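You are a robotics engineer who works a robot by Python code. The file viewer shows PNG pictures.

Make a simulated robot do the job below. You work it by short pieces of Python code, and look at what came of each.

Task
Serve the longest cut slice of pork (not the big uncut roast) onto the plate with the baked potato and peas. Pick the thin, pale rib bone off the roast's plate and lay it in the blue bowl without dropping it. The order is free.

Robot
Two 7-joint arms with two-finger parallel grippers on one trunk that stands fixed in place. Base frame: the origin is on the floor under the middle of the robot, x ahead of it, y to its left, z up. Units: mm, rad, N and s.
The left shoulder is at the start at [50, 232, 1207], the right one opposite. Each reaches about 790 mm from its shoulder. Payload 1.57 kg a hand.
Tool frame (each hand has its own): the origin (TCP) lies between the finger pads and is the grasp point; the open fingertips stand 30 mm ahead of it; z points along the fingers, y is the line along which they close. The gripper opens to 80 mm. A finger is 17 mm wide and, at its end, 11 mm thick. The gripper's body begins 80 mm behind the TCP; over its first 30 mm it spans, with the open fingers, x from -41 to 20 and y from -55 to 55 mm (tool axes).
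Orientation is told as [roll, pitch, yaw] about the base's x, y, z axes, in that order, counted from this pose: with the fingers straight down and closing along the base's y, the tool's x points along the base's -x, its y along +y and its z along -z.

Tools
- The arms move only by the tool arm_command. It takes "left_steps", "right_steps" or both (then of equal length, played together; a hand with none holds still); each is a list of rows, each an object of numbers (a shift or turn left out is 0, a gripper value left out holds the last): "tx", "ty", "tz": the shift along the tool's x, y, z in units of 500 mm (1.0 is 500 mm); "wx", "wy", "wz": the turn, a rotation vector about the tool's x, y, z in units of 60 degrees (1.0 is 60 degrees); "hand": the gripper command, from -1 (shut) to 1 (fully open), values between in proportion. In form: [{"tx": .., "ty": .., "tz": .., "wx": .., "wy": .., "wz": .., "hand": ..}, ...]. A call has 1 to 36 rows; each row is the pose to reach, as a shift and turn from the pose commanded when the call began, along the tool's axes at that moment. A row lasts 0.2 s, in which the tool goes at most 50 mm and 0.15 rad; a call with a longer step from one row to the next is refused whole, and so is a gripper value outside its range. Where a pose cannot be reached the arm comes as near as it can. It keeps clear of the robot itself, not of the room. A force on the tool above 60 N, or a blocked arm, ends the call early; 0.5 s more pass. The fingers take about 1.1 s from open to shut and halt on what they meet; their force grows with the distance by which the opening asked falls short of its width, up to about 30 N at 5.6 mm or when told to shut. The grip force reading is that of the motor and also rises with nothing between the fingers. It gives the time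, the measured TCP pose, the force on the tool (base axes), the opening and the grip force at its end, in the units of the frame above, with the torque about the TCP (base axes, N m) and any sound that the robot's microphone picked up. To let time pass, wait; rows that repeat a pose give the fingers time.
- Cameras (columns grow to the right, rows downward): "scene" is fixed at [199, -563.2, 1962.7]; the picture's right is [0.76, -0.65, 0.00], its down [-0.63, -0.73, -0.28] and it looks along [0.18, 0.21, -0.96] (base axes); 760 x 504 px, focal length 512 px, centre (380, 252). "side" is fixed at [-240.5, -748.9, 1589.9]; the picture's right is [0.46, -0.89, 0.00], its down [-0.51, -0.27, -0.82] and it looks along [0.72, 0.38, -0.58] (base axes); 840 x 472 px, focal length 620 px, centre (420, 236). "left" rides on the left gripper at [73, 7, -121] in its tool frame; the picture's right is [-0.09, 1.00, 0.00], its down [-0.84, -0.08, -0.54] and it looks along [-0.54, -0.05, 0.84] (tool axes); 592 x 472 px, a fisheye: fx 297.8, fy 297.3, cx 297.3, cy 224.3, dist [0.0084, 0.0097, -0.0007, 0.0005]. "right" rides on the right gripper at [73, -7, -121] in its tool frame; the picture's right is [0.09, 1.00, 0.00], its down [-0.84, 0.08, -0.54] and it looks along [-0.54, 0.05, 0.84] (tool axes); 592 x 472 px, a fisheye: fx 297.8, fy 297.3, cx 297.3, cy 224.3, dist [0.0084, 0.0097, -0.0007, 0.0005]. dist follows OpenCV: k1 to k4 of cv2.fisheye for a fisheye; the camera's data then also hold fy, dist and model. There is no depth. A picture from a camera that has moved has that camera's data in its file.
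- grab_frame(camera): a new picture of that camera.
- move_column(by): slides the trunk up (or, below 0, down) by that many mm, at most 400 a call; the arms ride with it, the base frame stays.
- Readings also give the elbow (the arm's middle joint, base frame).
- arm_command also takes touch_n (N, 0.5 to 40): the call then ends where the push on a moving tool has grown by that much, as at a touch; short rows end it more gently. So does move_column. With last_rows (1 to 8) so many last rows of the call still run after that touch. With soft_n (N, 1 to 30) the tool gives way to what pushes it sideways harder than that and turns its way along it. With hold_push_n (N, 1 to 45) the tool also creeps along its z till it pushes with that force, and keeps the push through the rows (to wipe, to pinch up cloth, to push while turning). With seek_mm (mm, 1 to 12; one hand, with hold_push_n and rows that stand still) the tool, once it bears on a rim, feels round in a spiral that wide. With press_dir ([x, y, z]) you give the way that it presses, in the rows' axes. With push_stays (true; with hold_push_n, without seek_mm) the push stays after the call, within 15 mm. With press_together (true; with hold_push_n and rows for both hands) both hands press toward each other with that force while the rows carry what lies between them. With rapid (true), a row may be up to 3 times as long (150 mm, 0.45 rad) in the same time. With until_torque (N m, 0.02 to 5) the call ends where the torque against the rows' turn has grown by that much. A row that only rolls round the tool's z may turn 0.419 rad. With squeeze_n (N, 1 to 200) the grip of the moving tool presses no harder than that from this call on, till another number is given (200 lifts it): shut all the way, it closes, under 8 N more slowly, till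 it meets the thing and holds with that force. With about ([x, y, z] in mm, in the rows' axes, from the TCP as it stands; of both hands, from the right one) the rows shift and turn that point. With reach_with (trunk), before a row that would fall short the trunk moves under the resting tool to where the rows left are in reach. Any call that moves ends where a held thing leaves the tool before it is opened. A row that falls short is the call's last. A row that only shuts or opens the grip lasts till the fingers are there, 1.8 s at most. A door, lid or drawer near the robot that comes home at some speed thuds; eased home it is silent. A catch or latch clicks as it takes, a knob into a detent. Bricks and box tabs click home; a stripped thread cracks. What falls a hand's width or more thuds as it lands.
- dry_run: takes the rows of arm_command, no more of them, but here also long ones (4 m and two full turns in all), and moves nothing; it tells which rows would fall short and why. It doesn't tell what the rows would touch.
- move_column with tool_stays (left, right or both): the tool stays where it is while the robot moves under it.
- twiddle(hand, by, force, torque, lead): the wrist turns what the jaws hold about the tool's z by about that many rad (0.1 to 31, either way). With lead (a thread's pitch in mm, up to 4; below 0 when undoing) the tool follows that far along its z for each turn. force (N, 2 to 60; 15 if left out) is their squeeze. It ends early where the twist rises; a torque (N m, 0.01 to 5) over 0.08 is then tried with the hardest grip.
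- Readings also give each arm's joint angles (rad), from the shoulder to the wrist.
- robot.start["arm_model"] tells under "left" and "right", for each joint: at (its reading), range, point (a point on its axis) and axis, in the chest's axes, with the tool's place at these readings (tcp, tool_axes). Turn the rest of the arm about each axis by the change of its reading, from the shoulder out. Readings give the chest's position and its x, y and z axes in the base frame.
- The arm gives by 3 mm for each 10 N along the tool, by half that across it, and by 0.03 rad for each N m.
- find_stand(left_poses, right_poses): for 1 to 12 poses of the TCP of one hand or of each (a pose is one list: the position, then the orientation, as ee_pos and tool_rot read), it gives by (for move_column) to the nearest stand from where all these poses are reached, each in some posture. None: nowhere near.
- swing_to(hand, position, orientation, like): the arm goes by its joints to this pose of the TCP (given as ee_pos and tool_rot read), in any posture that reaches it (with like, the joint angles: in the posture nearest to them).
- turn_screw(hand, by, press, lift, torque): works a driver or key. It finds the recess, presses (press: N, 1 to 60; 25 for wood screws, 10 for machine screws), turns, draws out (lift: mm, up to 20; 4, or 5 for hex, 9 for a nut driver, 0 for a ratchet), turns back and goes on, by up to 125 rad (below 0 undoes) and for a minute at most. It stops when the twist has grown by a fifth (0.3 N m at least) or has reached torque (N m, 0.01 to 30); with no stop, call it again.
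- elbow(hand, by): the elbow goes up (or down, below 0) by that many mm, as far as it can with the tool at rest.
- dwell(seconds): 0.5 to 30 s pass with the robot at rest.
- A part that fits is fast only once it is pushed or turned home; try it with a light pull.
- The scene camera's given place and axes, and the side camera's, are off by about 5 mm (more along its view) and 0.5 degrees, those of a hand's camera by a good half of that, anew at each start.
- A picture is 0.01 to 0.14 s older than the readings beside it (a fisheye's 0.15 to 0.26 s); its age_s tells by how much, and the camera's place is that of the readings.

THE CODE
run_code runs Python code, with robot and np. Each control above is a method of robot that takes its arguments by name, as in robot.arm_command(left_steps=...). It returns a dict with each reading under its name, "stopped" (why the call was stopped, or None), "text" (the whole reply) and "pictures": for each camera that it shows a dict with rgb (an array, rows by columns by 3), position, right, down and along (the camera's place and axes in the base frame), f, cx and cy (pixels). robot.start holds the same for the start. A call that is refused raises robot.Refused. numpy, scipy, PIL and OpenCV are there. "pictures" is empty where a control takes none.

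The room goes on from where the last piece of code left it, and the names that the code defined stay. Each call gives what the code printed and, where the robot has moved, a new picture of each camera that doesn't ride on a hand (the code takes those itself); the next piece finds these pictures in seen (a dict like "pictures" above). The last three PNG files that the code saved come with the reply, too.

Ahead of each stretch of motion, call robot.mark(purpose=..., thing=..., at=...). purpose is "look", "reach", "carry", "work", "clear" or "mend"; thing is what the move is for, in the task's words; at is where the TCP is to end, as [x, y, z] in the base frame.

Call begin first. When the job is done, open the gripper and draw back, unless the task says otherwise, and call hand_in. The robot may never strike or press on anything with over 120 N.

Request:
begin()

```text
The code runs in /workdir/runs/start0.
clock: 0.0
left_ee_pos: [344.2, -50.3, 1233.7]
left_tool_rot: [0.0, 0.0, 0.0]
left_force: [0.1, 0.3, -0.4]
left_torque: [-0.01, 0.0, -0.01]
left_finger_gap: 80.0
left_grasp_force: 0.0
left_joint angles: [2.028, 0.005, -1.288, 1.384, 1.993, -1.908, 1.518]
left_elbow: [311.5, 217.5, 1341.1]
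right_ee_pos: [234.9, -336.0, 1205.9]
right_tool_rot: [0.0, -0.001, 0.0]
right_force: [-0.1, 0.3, 0.5]
right_torque: [-0.01, 0.01, 0.01]
right_finger_gap: 80.0
right_grasp_force: 0.0
right_joint angles: [0.398, 1.96, 0.279, 2.201, -0.838, 1.859, -2.424]
right_elbow: [23.5, -500.7, 1325.3]
trunk travel left (down, up): [-375.0, 68.0]
chest position: [-0.2, 0.7, 1208.1]
chest axes: [[1.0, 0.0002, 0.0], [-0.0002, 1.0, 0.0], [0.0, 0.0, 1.0]]
at 0 s; pictures: scene, side
```

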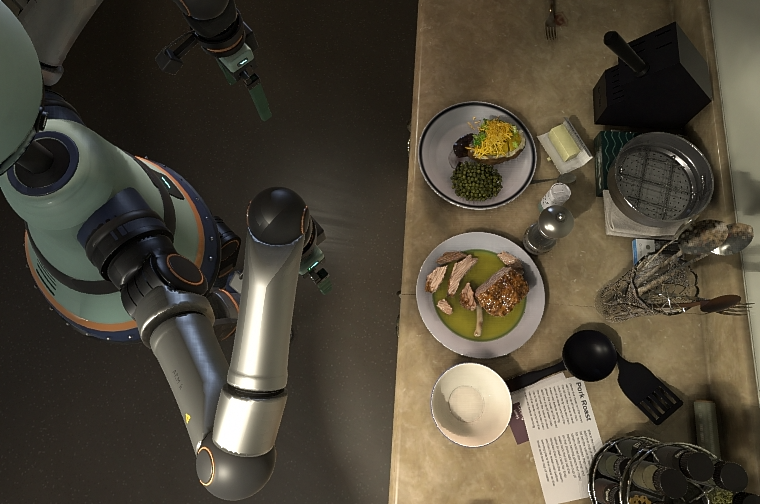

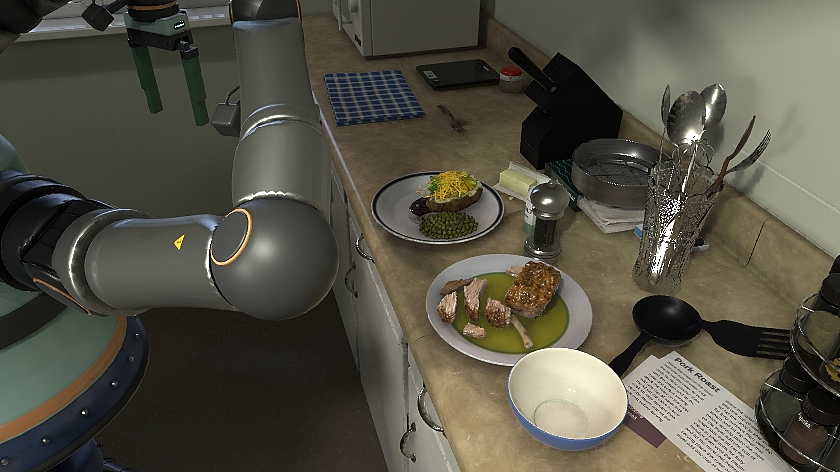

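```python
from PIL import Image
import cv2
print(robot.start.keys())
P=robot.start['pictures']
for k,v in P.items():
    print(k,{a:b for a,b in v.items() if a!='rgb'})
def crop(pic,box,s,name):
    im=Image.fromarray(pic['rgb']).crop(box)
    im=im.resize((im.width*s,im.height*s),Image.BICUBIC); im.save(name)
crop(P['scene'],(400,215,570,375),6,'a.png')
crop(P['side'],(415,235,605,385),6,'b.png')
crop(P['scene'],(395,80,595,260),5,'c.png')
print(robot.start['arm_model'])
print(robot.start['text'])
```

```text
dict_keys(['stopped', 'text', 'clock', 'left_ee_pos', 'left_tool_rot', 'left_force', 'left_torque', 'left_finger_gap', 'left_grasp_force', 'left_joint angles', 'left_elbow', 'right_ee_pos', 'right_tool_rot', 'right_force', 'right_torque', 'right_finger_gap', 'right_grasp_force', 'right_joint angles', 'right_elbow', 'trunk travel left (down, up)', 'chest position', 'chest axes', 'pictures', 'arm_model'])
scene {'position': array([ 199. , -563.2, 1962.7]), 'right': array([ 0.7578, -0.6525,  0.    ]), 'down': array([-0.6269, -0.7281, -0.2773]), 'along': array([ 0.1809,  0.2101, -0.9608]), 'f': 511.8, 'cx': 380.0, 'cy': 252.0, 'age_s': 0.109}
right {'position': array([ 161.7, -343.4, 1326.8]), 'right': array([-9.280e-02,  9.957e-01, -1.000e-04]), 'down': array([0.8362, 0.0781, 0.5428]), 'along': array([ 0.5405,  0.0503, -0.8399]), 'f': 297.8, 'cx': 297.3, 'cy': 224.3, 'fy': 297.3, 'dist': array([ 0.0084,  0.0097, -0.0007,  0.0005]), 'model': 'fisheye', 'age_s': 0.181}
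left {'position': array([ 270.4,  -43.6, 1355.6]), 'right': array([ 9.020e-02,  9.959e-01, -4.000e-04]), 'down': array([ 0.8362, -0.0755,  0.5432]), 'along': array([ 0.541 , -0.0493, -0.8396]), 'f': 297.8, 'cx': 297.3, 'cy': 224.3, 'fy': 297.3, 'dist': array([ 0.0084,  0.0097, -0.0007,  0.0005]), 'model': 'fisheye', 'age_s': 0.166}
side {'position': array([-240.5, -748.9, 1589.9]), 'right': array([ 0.4647, -0.8854,  0.    ]), 'down': array([-0.5117, -0.2686, -0.8161]), 'along': array([ 0.7226,  0.3793, -0.5779]), 'f': 619.7, 'cx': 420.0, 'cy': 236.0, 'age_s': 0.089}
{'left': {'at': [2.02825, 0.00506, -1.28753, 1.3844, 1.99352, -1.90712, 1.51913], 'range': [[-1.15192, 2.96706], [-0.40143, 2.56563], [-2.56563, 2.56563], [0.03491, 2.51327], [-2.86234, 2.86234], [-2.00713, 2.00713], [-3.00197, 3.00197]], 'point': [[50.0, 167.7, 0.0], [50.0, 232.1, 0.0], [129.3, 232.5, 39.0], [311.8, 214.4, 135.1], [334.4, 132.1, 173.0], [343.9, -50.6, 237.0], [343.9, -50.6, 182.0]], 'axis': [[0.0, -1.0, 0.0], [-0.4417, 0.0, 0.8971], [-0.8971, -0.005, -0.4417], [0.4254, -0.2794, -0.8608], [-0.0492, 0.9426, -0.3303], [-0.9986, -0.0522, 0.0], [0.0, 0.0002, 1.0]], 'slides': [False, False, False, False, False, False, False], 'tcp': [343.9, -50.7, 27.0], 'tool_axes': [[-1.0, -0.0005, 0.0], [-0.0005, 1.0, -0.0002], [0.0, -0.0002, -1.0]]}, 'right': {'at': [0.39759, 1.96018, 0.27978, 2.20069, -0.83863, 1.85947, -2.42513], 'range': [[-1.15192, 2.96706], [-0.40143, 2.56563], [-2.56563, 2.56563], [0.03491, 2.51327], [-2.86234, 2.86234], [-2.00713, 2.00713], [-3.00197, 3.00197]], 'point': [[50.0, -167.7, 0.0], [50.0, -232.1, 0.0], [37.0, -313.8, 30.9], [22.5, -502.4, 115.2], [95.3, -458.7, 154.0], [235.3, -336.7, 209.2], [235.3, -336.7, 154.2]], 'axis': [[0.0, -1.0, 0.0], [-0.922, 0.0, -0.3872], [-0.147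, -0.9251, 0.35], [-0.5988, 0.3649, 0.7129], [0.7228, 0.6297, 0.2848], [-0.6569, 0.754, 0.0001], [0.0, 0.0001, -1.0]], 'slides': [False, False, False, False, False, False, False], 'tcp': [235.3, -336.7, -0.8], 'tool_axes': [[-1.0, -0.0002, 0.0], [-0.0002, 1.0, 0.0001], [0.0, 0.0001, -1.0]]}}
clock: 0.0
left_ee_pos: [344.2, -50.3, 1233.7]
left_tool_rot: [0.0, 0.0, 0.0]
left_force: [0.1, 0.3, -0.4]
left_torque: [-0.01, 0.0, -0.01]
left_finger_gap: 80.0
left_grasp_force: 0.0
left_joint angles: [2.028, 0.005, -1.288, 1.384, 1.993, -1.908, 1.518]
left_elbow: [311.5, 217.5, 1341.1]
right_ee_pos: [234.9, -336.0, 1205.9]
right_tool_rot: [0.0, -0.001, 0.0]
right_force: [-0.1, 0.3, 0.5]
right_torque: [-0.01, 0.01, 0.01]
right_finger_gap: 80.0
right_grasp_force: 0.0
right_joint angles: [0.398, 1.96, 0.279, 2.201, -0.838, 1.859, -2.424]
right_elbow: [23.5, -500.7, 1325.3]
trunk travel left (down, up): [-375.0, 68.0]
chest position: [-0.2, 0.7, 1208.1]
chest axes: [[1.0, 0.0002, 0.0], [-0.0002, 1.0, 0.0], [0.0, 0.0, 1.0]]
at 0 s; pictures: a.png, b.png, c.png
```

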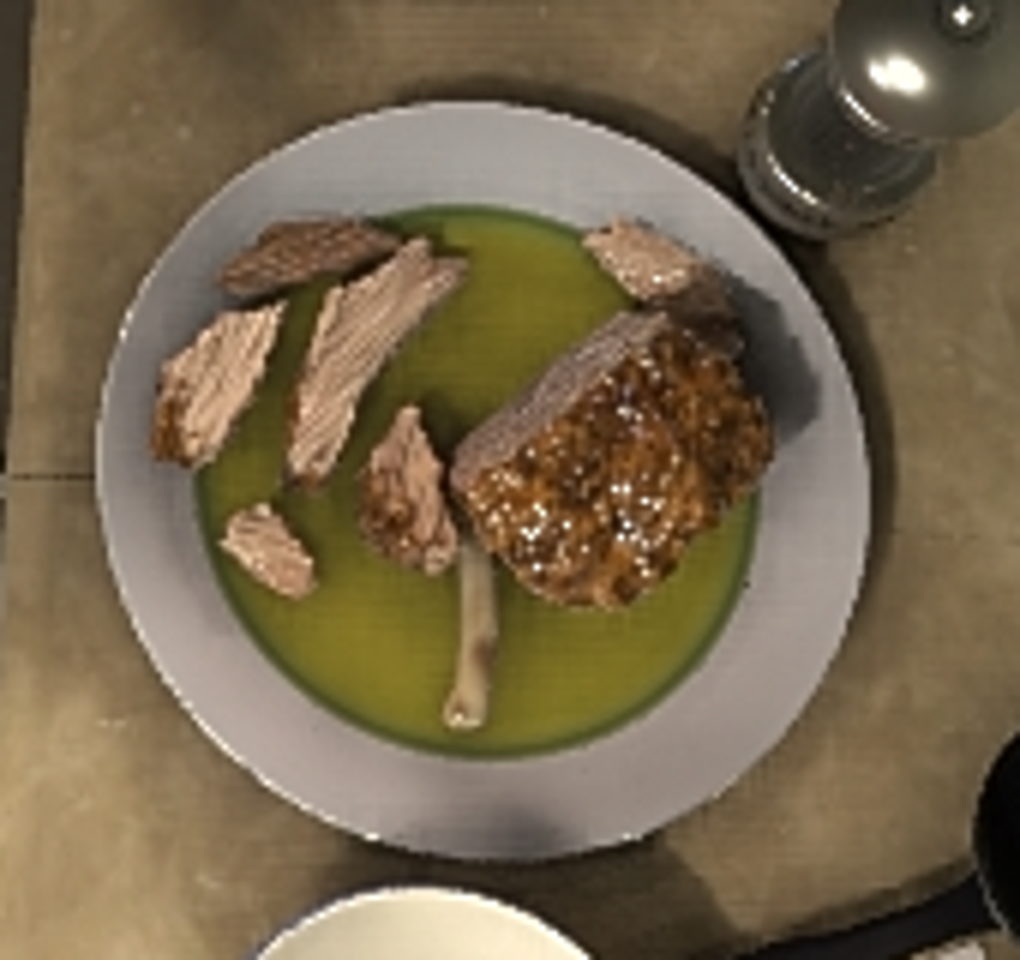

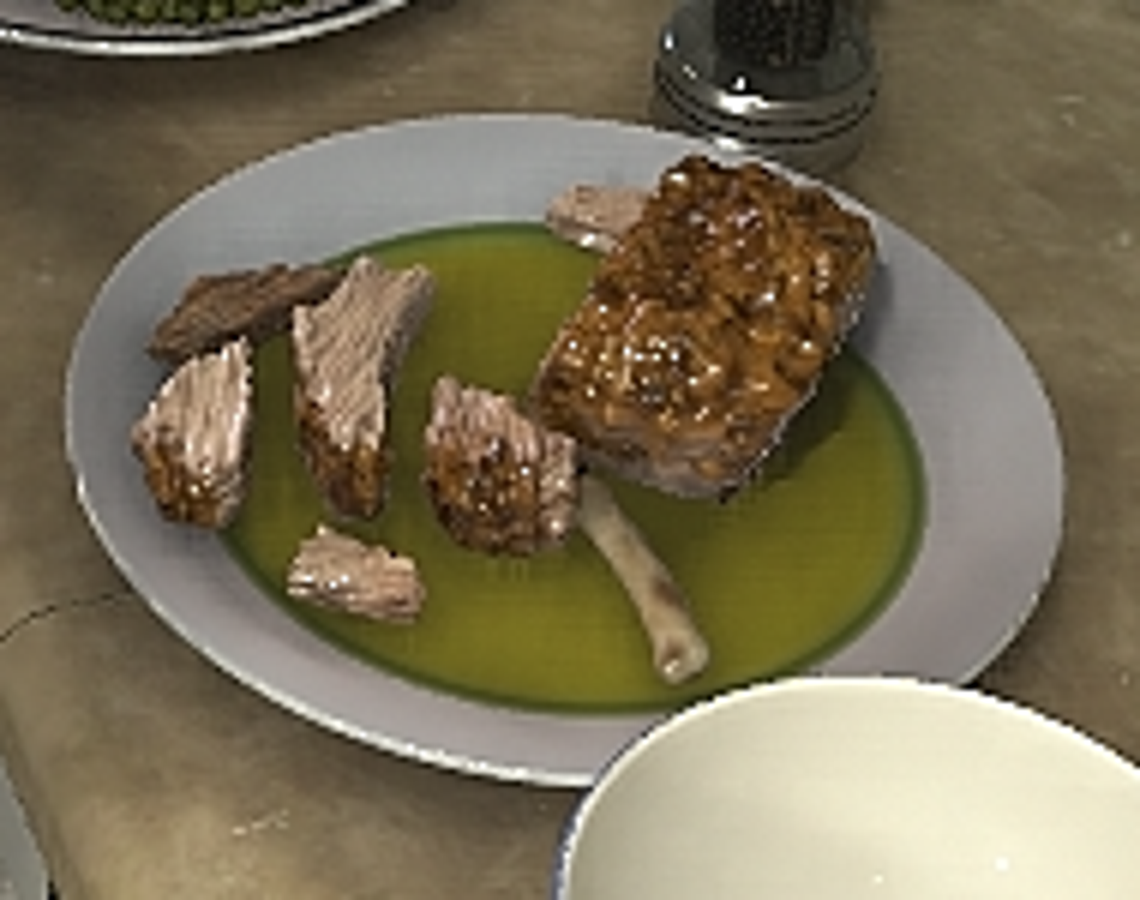

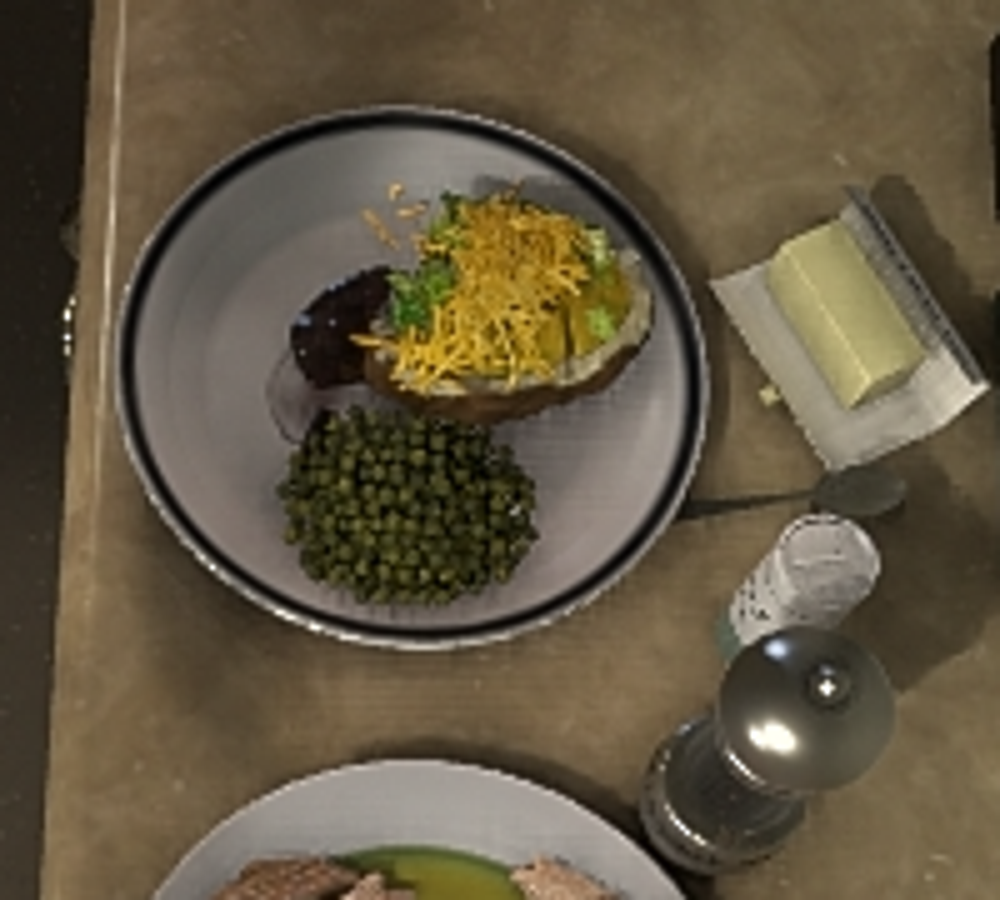

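```python
def ray(pic,u,v):
    if pic.get('model')=='fisheye':
        K=np.array([[pic['f'],0,pic['cx']],[0,pic['fy'],pic['cy']],[0,0,1]])
        x,y=cv2.fisheye.undistortPoints(np.array([[[u,v]]],float),K,np.array(pic['dist'],float))[0,0]
    else:
        x=(u-pic['cx'])/pic['f']; y=(v-pic['cy'])/pic['f']
    d=pic['right']*x+pic['down']*y+pic['along']
    return np.array(pic['position'],float),d/np.linalg.norm(d)
def tri(*obs):
    A=np.zeros((3,3));b=np.zeros(3);rs=[]
    for pic,u,v in obs:
        o,d=ray(pic,u,v);M=np.eye(3)-np.outer(d,d);A+=M;b+=M@o;rs.append((o,M))
    p=np.linalg.solve(A,b)
    return p.round(1),[round(float(np.linalg.norm(M@(p-o))),1) for o,M in rs]
def onz(pic,u,v,z):
    o,d=ray(pic,u,v);return (o+d*(z-o[2])/d[2])
def proj(pic,p):
    q=np.array(p,float)-pic['position'];c=np.array([q@pic['right'],q@pic['down'],q@pic['along']])
    if pic.get('model')=='fisheye':
        K=np.array([[pic['f'],0,pic['cx']],[0,pic['fy'],pic['cy']],[0,0,1]])
        return cv2.fisheye.distortPoints(np.array([[c[:2]/c[2]]]),K,np.array(pic['dist'],float))[0,0]
    return np.array([pic['cx']+pic['f']*c[0]/c[2],pic['cy']+pic['f']*c[1]/c[2]])
S=P['scene'];D=P['side']
sa=lambda x,y:(S,400+x/6-.5,215+y/6-.5)
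sb=lambda x,y:(D,415+x/6-.5,235+y/6-.5)
for n,a,b in [('bone end',(463,712),(682,660)),('bone mid',(480,640),(655,590)),('bone far',(475,545),(595,490)),('slice tip1',(418,240),(362,260)),('slice tip2',(465,265),(430,272)),('slice corner',(335,290),(298,310)),('slice near',(310,478),(345,448)),('small',(268,550),(358,572)),('left slice tip',(283,305),(243,342)),('dark tip',(222,280),(150,348)),('chunk tip',(410,408),(445,380)),('piece far',(590,240),(550,215))]:
    print(n,tri(sa(*a),sb(*b)))
crop(P['side'],(360,150,600,270),5,'b.png')
crop(P['side'],(490,330,650,470),6,'a.png')
crop(P['scene'],(410,345,550,465),7,'c.png')
```

```text
bone end (array([ 431.3, -587.6,  914.4]), [5.8, 5.8])
bone mid (array([ 452.5, -573.3,  913.9]), [6.2, 6.2])
bone far (array([ 471.7, -548.7,  922.5]), [6.1, 6.1])
slice tip1 (array([ 531.4, -456.7,  922.3]), [6.7, 6.7])
slice tip2 (array([ 538.8, -474.2,  919.2]), [6.3, 6.3])
slice corner (array([ 495.1, -452.2,  929. ]), [6.0, 6.0])
slice near (array([ 439.4, -493.4,  939.8]), [8.8, 8.8])
small (array([ 417.7, -504.1,  919. ]), [5.6, 5.6])
left slice tip (array([ 478.1, -443.8,  926.9]), [6.4, 6.4])
dark tip (array([ 468.4, -421.7,  923.2]), [7.6, 7.6])
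chunk tip (array([ 485.7, -499.8,  930. ]), [6.1, 6.1])
piece far (array([ 578. , -495.8,  920.4]), [6.9, 6.9])
at 0 s; pictures: b.png, a.png, c.png
```

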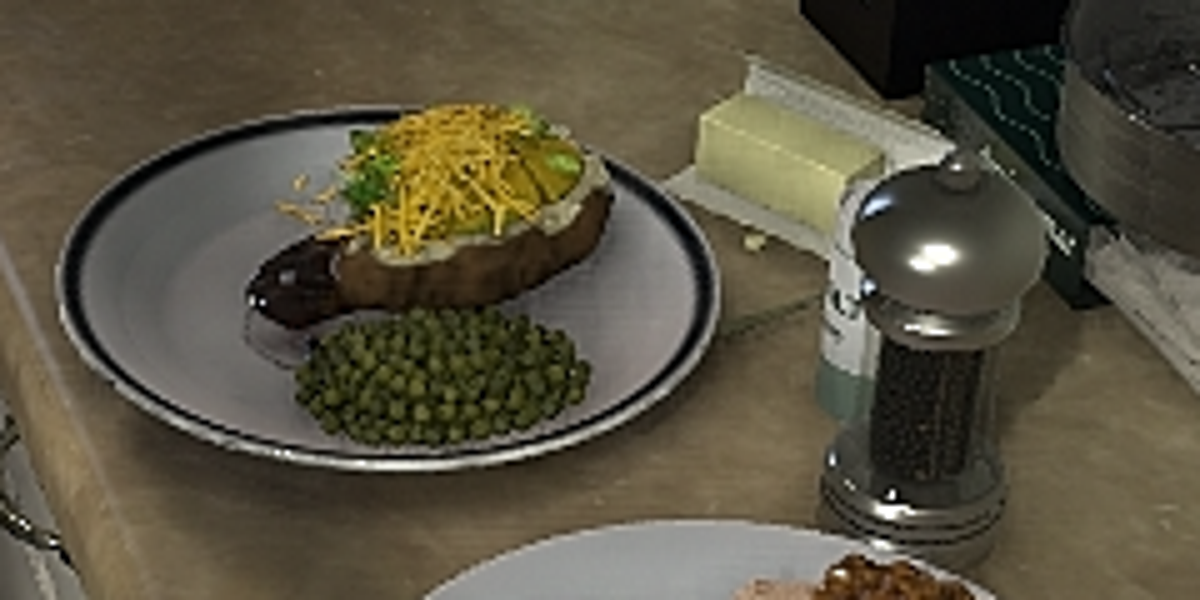

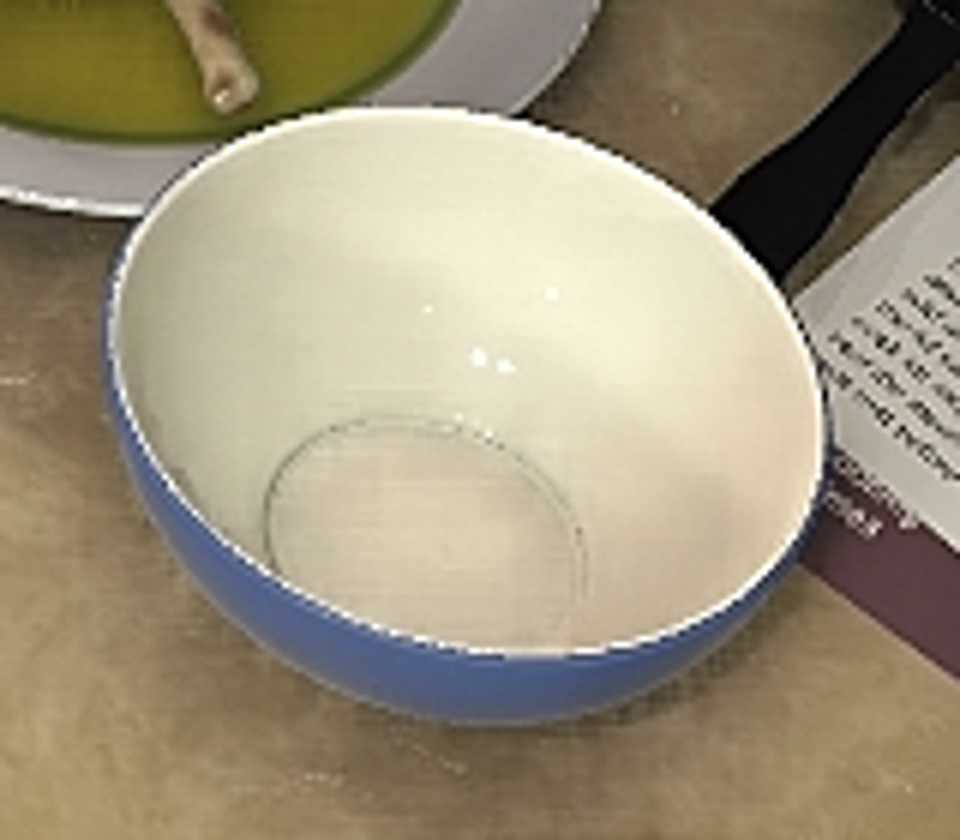

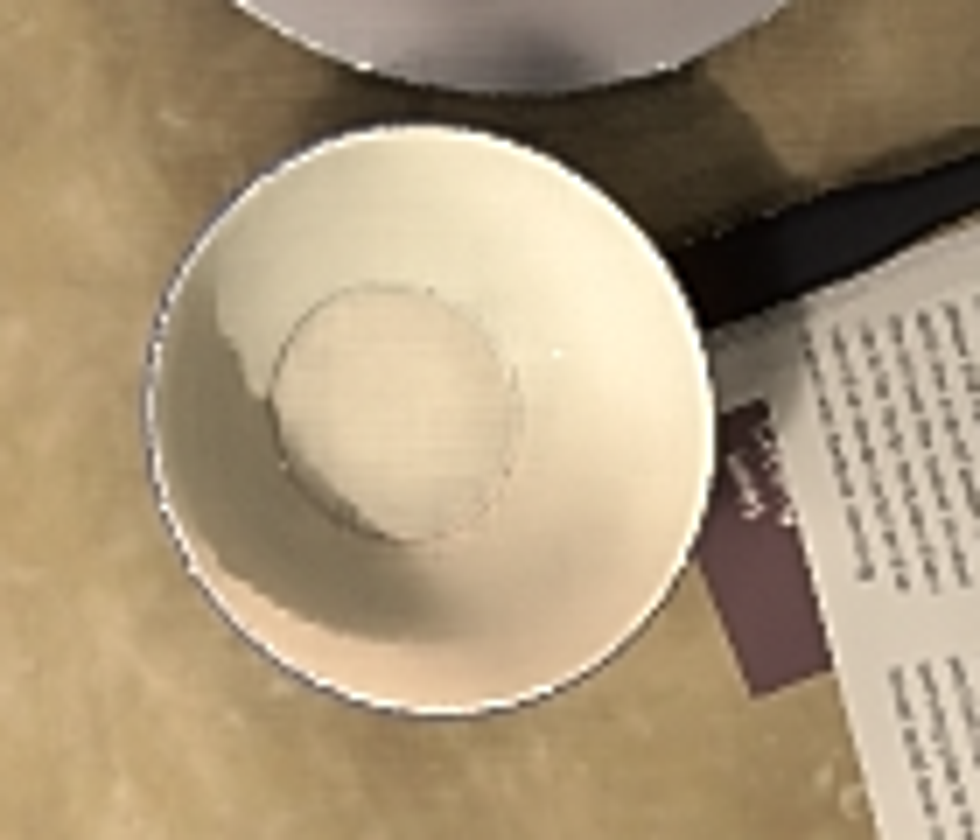

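```python
from scipy.optimize import least_squares
def fitcirc(obs,z0=920):
    # obs list of (pic,u,v); horizontal circle
    def res(x):
        return [np.linalg.norm(onz(p,u,v,x[2])[:2]-x[:2])-x[3] for p,u,v in obs]
    pts=np.array([onz(p,u,v,z0) for p,u,v in obs]);c=pts.mean(0)
    r=least_squares(res,[c[0],c[1],z0,np.linalg.norm(pts[:,:2]-c[:2],axis=1).mean()])
    return r.x.round(1),np.abs(r.fun).max().round(1)
bs=lambda x,y:(S,410+x/7-.5,345+y/7-.5)
bd=lambda x,y:(D,490+x/6-.5,330+y/6-.5)
bowl_rim=[bs(*p) for p in [(420,122),(145,410),(715,430),(440,715),(225,210),(630,205),(635,630),(230,630)]]+[bd(*p) for p in [(400,106),(108,330),(828,430),(540,655),(200,160),(700,205),(270,575),(740,595)]]
bowl_bot=[bs(*p) for p in [(390,285),(270,405),(522,410),(405,543),(310,305),(495,500)]]+[bd(*p) for p in [(400,420),(266,520),(585,570),(520,460),(300,450)]]
print('bowl rim',fitcirc(bowl_rim));print('bowl bot',fitcirc(bowl_bot))
pl_rim=[sa(*p) for p in [(470,100),(97,450),(870,510),(510,860),(200,210),(740,200),(220,740),(770,755)]]+[sb(*p) for p in [(510,114),(67,400),(1062,490),(560,785),(200,190),(900,225),(250,690),(990,660)]]
juice=[sa(*p) for p in [(480,205),(197,490),(760,520),(495,757),(280,665),(700,660)]]+[sb(*p) for p in [(500,223),(927,500),(600,715),(300,620),(870,365),(850,630)]]
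print('plate rim',fitcirc(pl_rim));print('juice',fitcirc(juice))
ps=lambda x,y:(S,395+x/5-.5,80+y/5-.5)
pd=lambda x,y:(D,360+x/5-.5,150+y/5-.5)
pot_rim=[ps(*p) for p in [(400,104),(116,370),(710,380),(420,650),(200,180),(620,185),(210,565),(630,565)]]+[pd(*p) for p in [(380,105),(56,290),(720,290),(400,472),(150,160),(660,185),(150,410),(640,400)]]
print('potato rim',fitcirc(pot_rim))
for n,a,b in [('cheese',(397,190),(300,182)),('sauce tip',(298,345),(252,298)),('pepper top',(828,686),(960,160)),('crumb',(768,397),(755,242)),('peas left',(280,495),(298,378)),('potato top',(500,270),(450,150))]:
    print(n,tri(ps(*a),pd(*b)))
Image.fromarray(P['right']['rgb']).resize((1184,944),Image.BICUBIC).save('a.png')
Image.fromarray(P['left']['rgb']).resize((1184,944),Image.BICUBIC).save('b.png')
```

```text
bowl rim (array([ 320.9, -672.8,  972.8,   75.3]), np.float64(6.8))
bowl bot (array([ 319.7, -673.8,  912.2,   35.8]), np.float64(7.9))
plate rim (array([ 492.5, -530.6,  925.3,  133.2]), np.float64(8.0))
juice (array([ 492.8, -531.1,  912. ,   97.1]), np.float64(6.9))
potato rim (array([ 705.4, -297.5,  927.2,  133. ]), np.float64(7.6))
cheese (array([ 768.2, -225.2,  915.3]), [6.2, 6.2])
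sauce tip (array([ 678.8, -252.1,  915.6]), [7.6, 7.6])
pepper top (array([ 666.8, -528.9, 1061.4]), [5.2, 5.2])
crumb (array([ 828. , -408.8,  905.7]), [6.0, 6.0])
peas left (array([ 616.3, -305.2,  931.5]), [7.0, 7.0])
potato top (array([ 752.1, -299.4,  959.3]), [3.7, 3.7])
at 0 s; pictures: a.png, b.png
```

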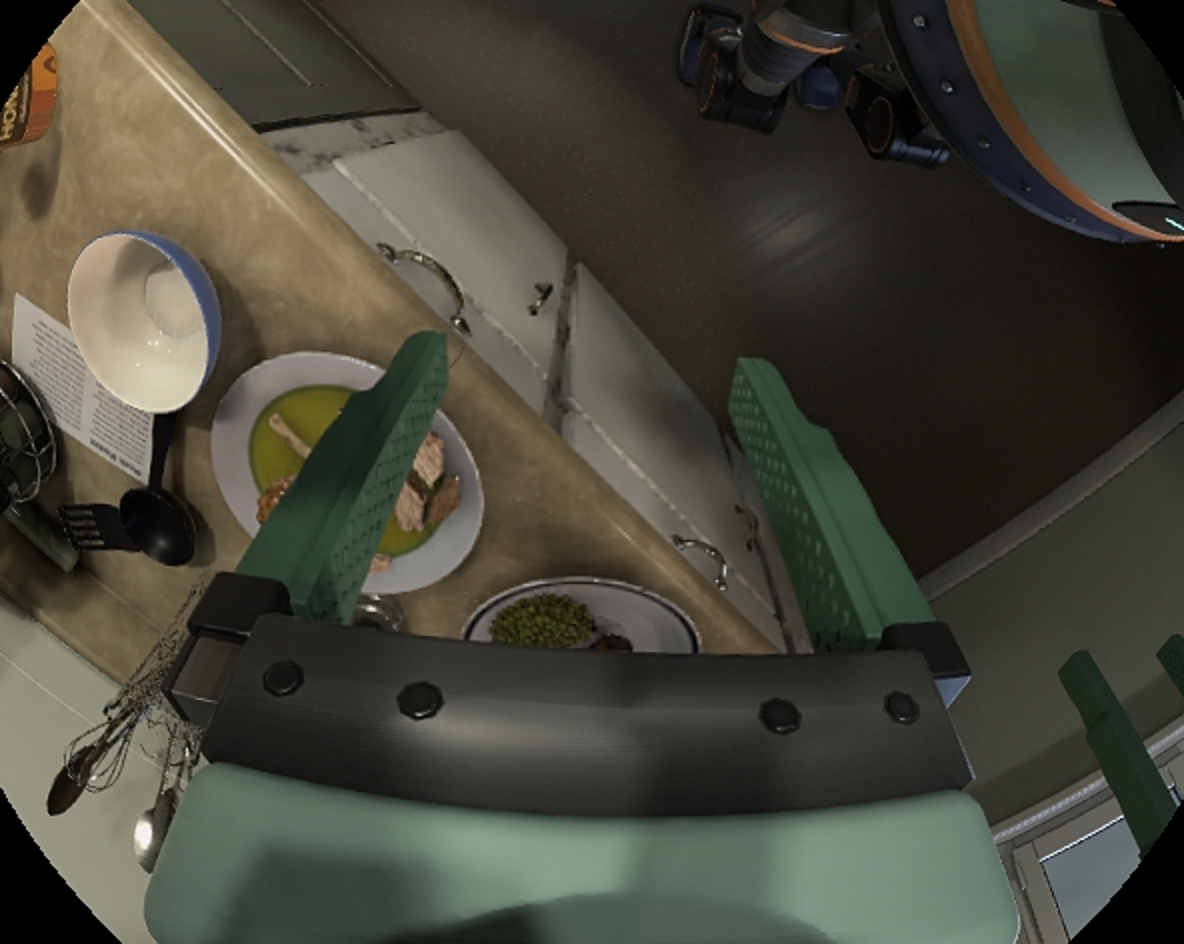

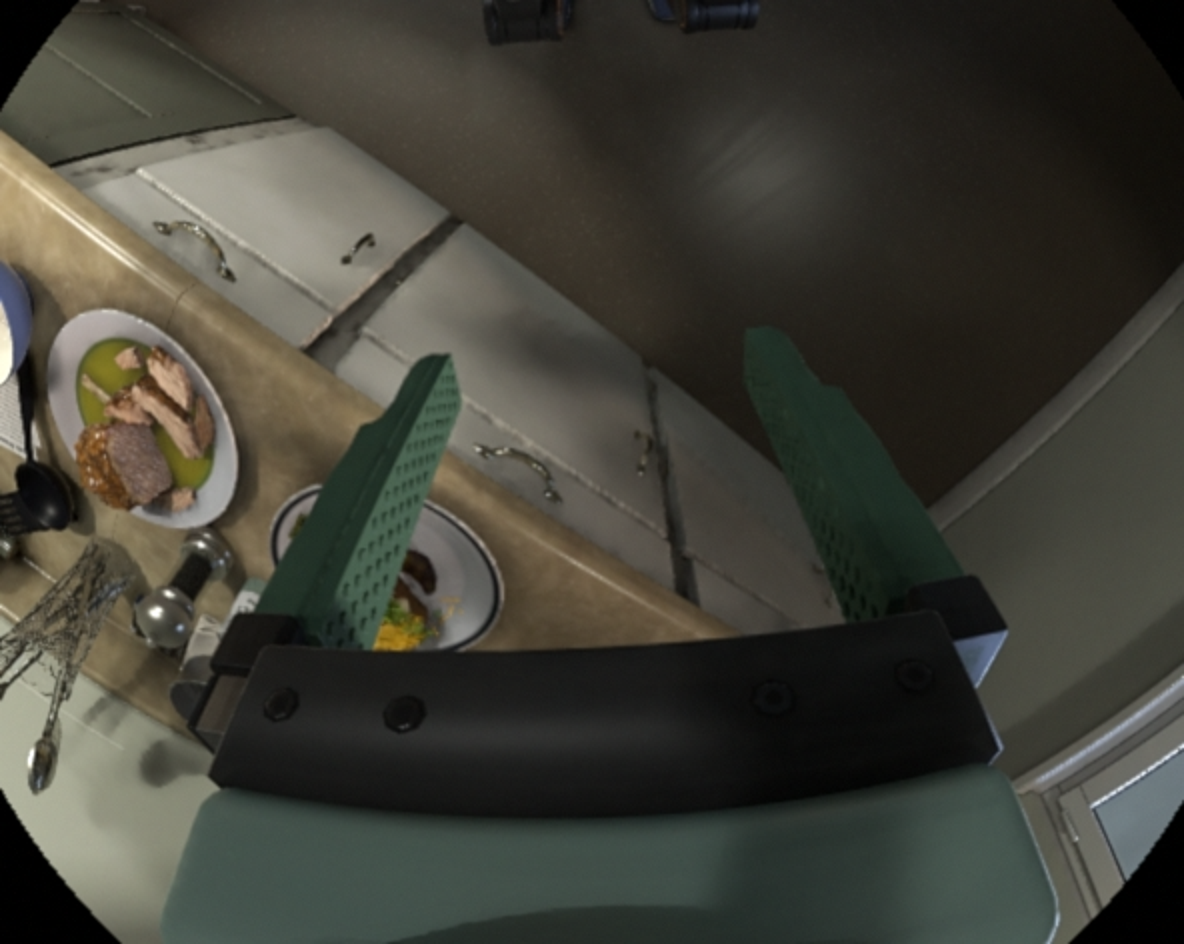

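```python
def projN(pic,Pts):
    q=Pts-pic['position'];c=np.stack([q@pic['right'],q@pic['down'],q@pic['along']],-1)
    if pic.get('model')=='fisheye':
        r=np.hypot(c[...,0],c[...,1]);th=np.arctan2(r,c[...,2]);k=pic['dist']
        td=th*(1+k[0]*th**2+k[1]*th**4+k[2]*th**6+k[3]*th**8);s=td/np.maximum(r,1e-9)
        return np.stack([pic['cx']+pic['f']*c[...,0]*s,pic['cy']+pic['fy']*c[...,1]*s],-1)
    return np.stack([pic['cx']+pic['f']*c[...,0]/c[...,2],pic['cy']+pic['f']*c[...,1]/c[...,2]],-1)
def topmap(pic,cx,cy,z,half,s=4,name=None,grid=20,draw=None):
    # image: up = +x, left = +y
    n=int(2*half*s);i=(np.arange(n)+.5)/s
    X=cx+half-i[:,None]+0*i[None,:];Y=cy+half-i[None,:]+0*i[:,None]
    uv=projN(pic,np.stack([X,Y,np.full_like(X,z)],-1)).astype(np.float32)
    im=cv2.remap(np.ascontiguousarray(pic['rgb']),uv[...,0],uv[...,1],cv2.INTER_CUBIC)
    px=lambda x,y:(int(round((cy+half-y)*s)),int(round((cx+half-x)*s)))
    ov=im.copy()
    for x in range(int(np.ceil((cx-half)/grid)*grid),int(cx+half),grid):
        cv2.line(ov,px(x,cy+half),px(x,cy-half),(0,255,255),1);cv2.putText(im,str(x),(2,px(x,cy)[1]-2),0,.45,(255,255,255),1);cv2.putText(ov,str(x),(2,px(x,cy)[1]-2),0,.45,(255,255,255),1)
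    for y in range(int(np.ceil((cy-half)/grid)*grid),int(cy+half),grid):
        cv2.line(ov,px(cx+half,y),px(cx-half,y),(0,255,255),1);cv2.putText(im,str(y),(px(cx,y)[0]+2,12),0,.45,(255,255,255),1);cv2.putText(ov,str(y),(px(cx,y)[0]+2,12),0,.45,(255,255,255),1)
    im=cv2.addWeighted(im,.8,ov,.2,0)
    if draw:
        for poly in draw: cv2.polylines(im,[np.array([px(p[0],p[1]) for p in poly])],True,(255,0,0),1)
    if name: Image.fromarray(im).save(name)
    return im
topmap(S,492,-530,925,140,3.5,'a.png');topmap(S,705,-297,918,145,3.5,'b.png')
crop(P['left'],(10,140,270,340),4,'c.png')
```

```text
at 0 s; pictures: a.png, b.png, c.png
```

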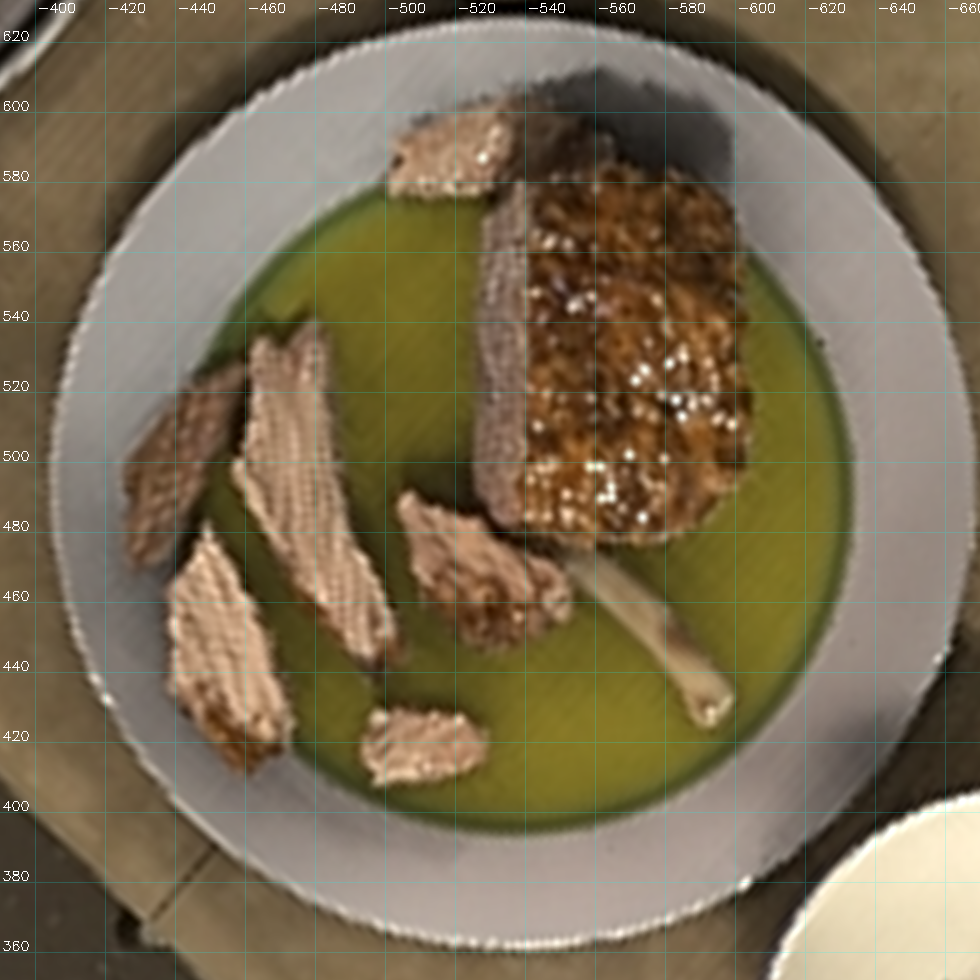

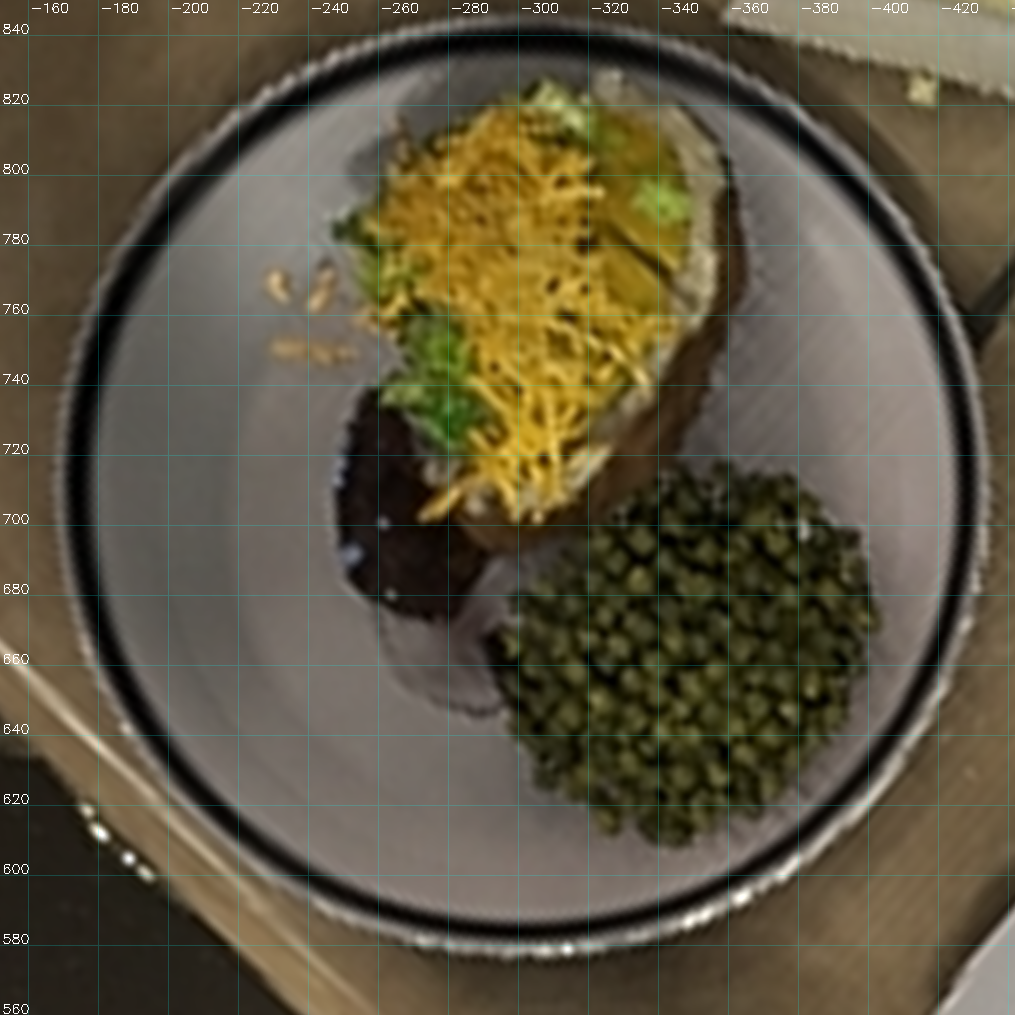

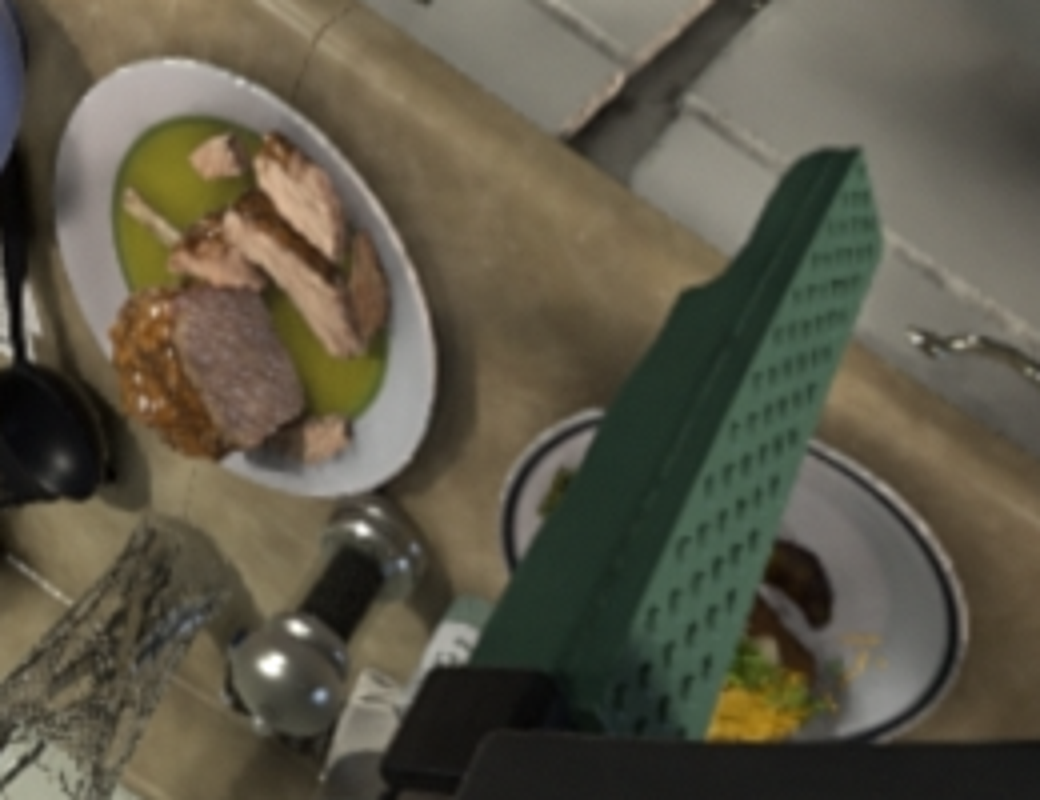

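```python
from scipy.spatial.transform import Rotation as Rot, Slerp
R0=np.diag([-1.,1,-1])
def RM(rpy): return Rot.from_euler('xyz',rpy).as_matrix()@R0
def RD(r,p,y): return RM(np.radians([r,p,y]))
def rpy(R): return Rot.from_matrix(R@R0).as_euler('xyz')
cmd={'p':np.array(robot.start['right_ee_pos'],float),'R':RM(robot.start['right_tool_rot']),'g':80.}
def row(p,R,g=None,base=None):
    b=base or cmd
    t=b['R'].T@(np.array(p,float)-b['p'])/500;w=Rot.from_matrix(b['R'].T@R).as_rotvec()/np.radians(60)
    d=dict(tx=t[0],ty=t[1],tz=t[2],wx=w[0],wy=w[1],wz=w[2])
    if g is not None:d['hand']=g/40-1
    return {k:float(v) for k,v in d.items()}
def tcp_of(tip,R): return np.array(tip,float)-30*R[:,2]
Rb=RD(0,-12,41);pb=tcp_of([448,-575,912],Rb)
Rw=RD(0,-12,41);pw=tcp_of([320,-673,916],Rw)
for pit in (-10,-15,-20):
    Rs=RD(0,pit,20);ps_=tcp_of([490,-477,918],Rs)
    Rp=RD(0,pit,33);pp=tcp_of([660,-240,920],Rp)
    L=[(pb-100*Rb[:,2],Rb),(pb,Rb),(pb+[0,0,100],Rb),(pw+[0,0,100],Rw),(pw,Rw),(pw+[0,0,100],Rw),(ps_-80*Rs[:,2],Rs),(ps_,Rs),(ps_+[0,0,80],Rs),(pp+[0,0,70],Rp),(pp,Rp)]
    r=robot.dry_run(right_steps=[row(p,R) for p,R in L]);print(pit,r['text'])
```

```text
-10 right hand would fall short: row 1, 2, 3, 4, 5, 6, 7, 8, 9, 10, 11 (row 1: joint 7 at its end (1 is at the shoulder); short by 222.0 mm and 0.454 rad; another posture of the arm reaches the last pose; with reach_with the robot looks for a place from which the rows are in reach)
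-15 right hand would fall short: row 1, 2, 3, 4, 5, 6, 7, 8, 9, 10, 11 (row 1: joint 7 at its end (1 is at the shoulder); short by 222.0 mm and 0.454 rad; another posture of the arm reaches the last pose; with reach_with the robot looks for a place from which the rows are in reach)
-20 right hand would fall short: row 1, 2, 3, 4, 5, 6, 7, 8, 9, 10, 11 (row 1: joint 7 at its end (1 is at the shoulder); short by 222.0 mm and 0.454 rad; another posture of the arm reaches the last pose; with reach_with the robot looks for a place from which the rows are in reach)
at 0 s; pictures: scene, side
```

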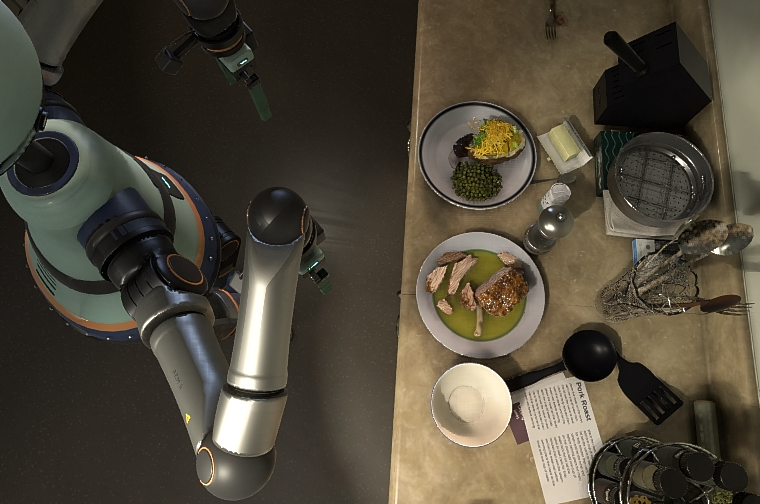

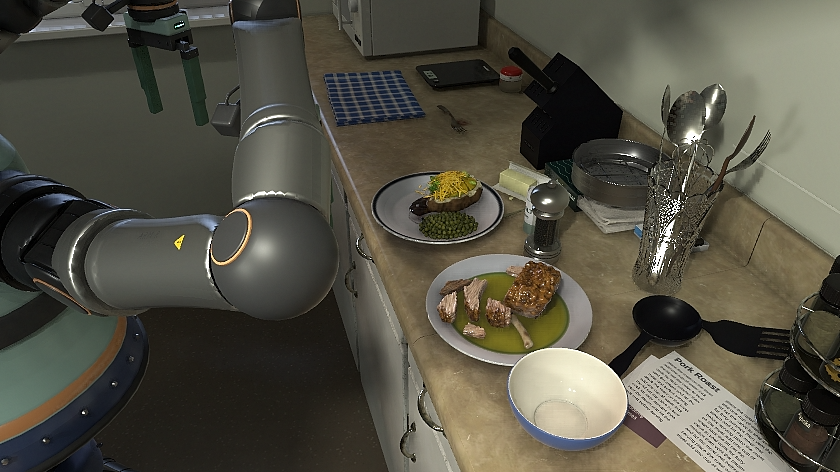

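```python
FL=np.diag([-1.,-1,1])
def RG(tilt,yaw,side=0): return RD(side,-tilt,yaw)@FL   # camera on the far side
Rb=RG(12,41);pb=tcp_of([448,-575,912],Rb)
Rw=RG(12,41);pw=tcp_of([320,-673,916],Rw)
for pit in (10,15,20):
    Rs=RG(pit,20);ps_=tcp_of([490,-477,918],Rs)
    Rp=RG(pit,33);pp=tcp_of([660,-240,920],Rp)
    L=[(pb-100*Rb[:,2],Rb),(pb,Rb),(pb+[0,0,100],Rb),(pw+[0,0,100],Rw),(pw,Rw),(pw+[0,0,100],Rw),(ps_-80*Rs[:,2],Rs),(ps_,Rs),(ps_+[0,0,80],Rs),(pp+[0,0,70],Rp),(pp,Rp)]
    r=robot.dry_run(right_steps=[row(p,R) for p,R in L]);print(pit,r['text'])
print(r.keys())
```

```text
10 every row is in reach
15 every row is in reach
20 every row is in reach
dict_keys(['stopped', 'text', 'every row is in reach', 'pictures'])
at 0 s; pictures: scene, side
```

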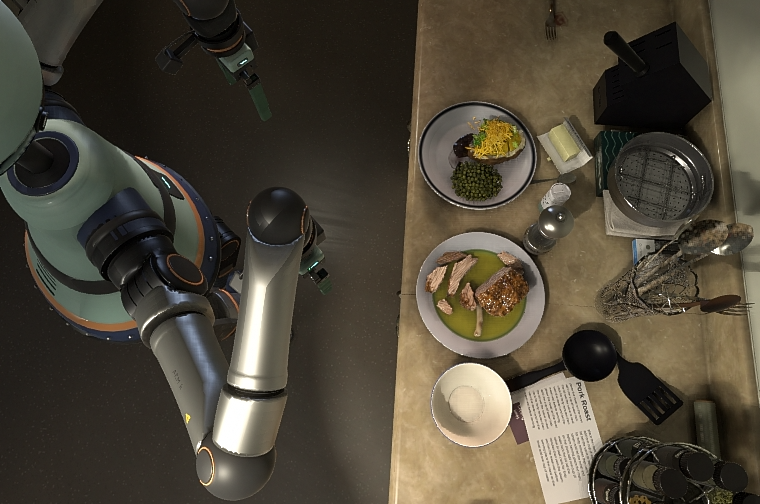

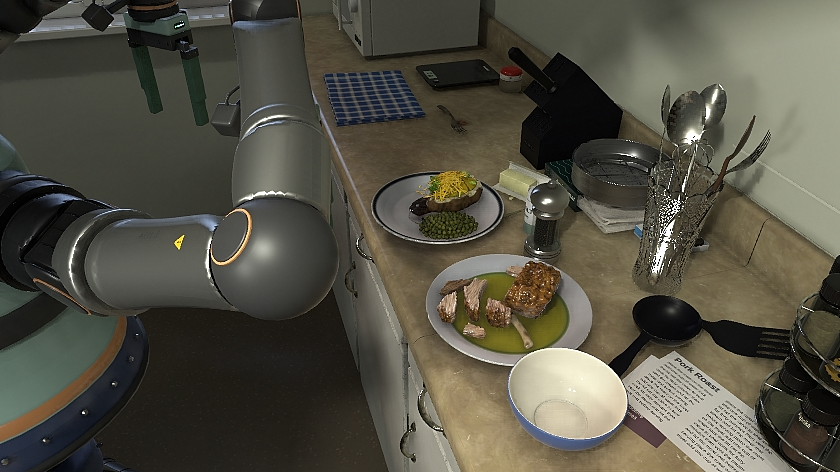

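```python
from scipy.special import comb
def ease(n,a=.25):
    # trapezoid speed profile -> n fractions
    t=(np.arange(n*20)+.5)/(n*20);v=np.minimum(1,np.minimum(t/a,(1-t)/a));v=.5-.5*np.cos(np.pi*v)*1;v=v+.05
    s=np.cumsum(v);s/=s[-1];return s[19::20]
def plan(ctrl,R1,g1=None,step=42,rstep=.135,rw=(0,1),gw=(0,1),nmin=3,a=.25):
    C=np.array([cmd['p']]+[np.array(c,float) for c in ctrl]);k=len(C)-1
    u=np.linspace(0,1,600);B=sum(comb(k,i)*(u**i*(1-u)**(k-i))[:,None]*C[i] for i in range(k+1))
    s=np.r_[0,np.cumsum(np.linalg.norm(np.diff(B,axis=0),axis=1))];s=s/max(s[-1],1e-9) if s[-1]>1e-6 else u
    sl=Slerp([0,1],Rot.from_matrix([cmd['R'],R1]))
    for n in range(nmin,37):
        f=ease(n,a);pts=np.stack([np.interp(f,s,B[:,i]) for i in range(3)],1)
        Rs_=sl(np.clip((f-rw[0])/(rw[1]-rw[0]),0,1)).as_matrix()
        dp=np.linalg.norm(np.diff(np.vstack([cmd['p'],pts]),axis=0),axis=1).max()
        RR=Rot.from_matrix(np.concatenate([[cmd['R']],Rs_]));dr=(RR[:-1].inv()*RR[1:]).magnitude().max()
        if dp<=step and dr<=rstep:break
    gs=[None]*n if g1 is None else list(cmd['g']+(g1-cmd['g'])*np.clip((f-gw[0])/(gw[1]-gw[0]),0,1))
    return list(zip(pts,Rs_,gs))
log=[]
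def run(way,**kw):
    r=robot.arm_command(right_steps=[row(*w) for w in way],**kw)
    if r['stopped'] is None:
        cmd['p']=np.array(way[-1][0],float);cmd['R']=way[-1][1]
    else:
        cmd['p']=np.array(r['right_ee_pos'],float);cmd['R']=RM(r['right_tool_rot'])
    if way[-1][2] is not None: cmd['g']=way[-1][2]
    log.append(r)
    print('\n'.join(l for l in r['text'].split('\n') if not l.startswith('left') and not l.startswith('chest axes')))
    print('cmd',cmd['p'].round(1),rpy(cmd['R']).round(3))
    return r
def hand(name=None,s=2):
    r=robot.grab_frame(camera='right');pic=r['pictures']['right']
    if name: Image.fromarray(pic['rgb']).resize((592*s,472*s),Image.BICUBIC).save(name)
    return pic
h1=pb-85*Rb[:,2]
way=plan([h1+np.array([-60,50,110]),h1-50*Rb[:,2],h1],Rb,30,rw=(0,.95),gw=(.2,.9),a=.15,rstep=.145)
print(len(way),robot.dry_run(right_steps=[row(*w) for w in way])['text'])
robot.mark(purpose='reach',thing='rib bone',at=[float(x) for x in pb])
r=run(way)
H1=hand('a.png')
print({a:b for a,b in H1.items() if a!='rgb'})
```

```text
21 every row is in reach
clock: 4.6
right_ee_pos: [430.1, -591.0, 1024.5]
right_tool_rot: [-0.005, 0.206, -2.428]
right_force: [0.1, 0.1, -0.2]
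right_torque: [0.01, 0.02, -0.03]
right_finger_gap: 30.1
right_grasp_force: 0.0
right_joint angles: [-0.691, 2.047, 0.14, 1.044, -0.726, 1.206, -1.199]
right_elbow: [154.3, -491.7, 1298.6]
right joints allow a turn about the tool's z of: [4.712, -1.92]
trunk travel left (down, up): [-375.0, 68.0]
chest position: [-0.4, 0.7, 1205.0]
cmd [ 430.  -590.7 1024.5] [ 0.     0.209 -2.426]
{'position': array([ 463. , -555.4, 1157.6]), 'right': array([ 0.7214, -0.6924,  0.0138]), 'down': array([-0.6494, -0.6693,  0.3609]), 'along': array([-0.2407, -0.2693, -0.9324]), 'f': 297.8, 'cx': 297.3, 'cy': 224.3, 'fy': 297.3, 'dist': array([ 0.0084,  0.0097, -0.0007,  0.0005]), 'model': 'fisheye', 'age_s': 0.16}
at 5 s; pictures: scene, side, a.png
```

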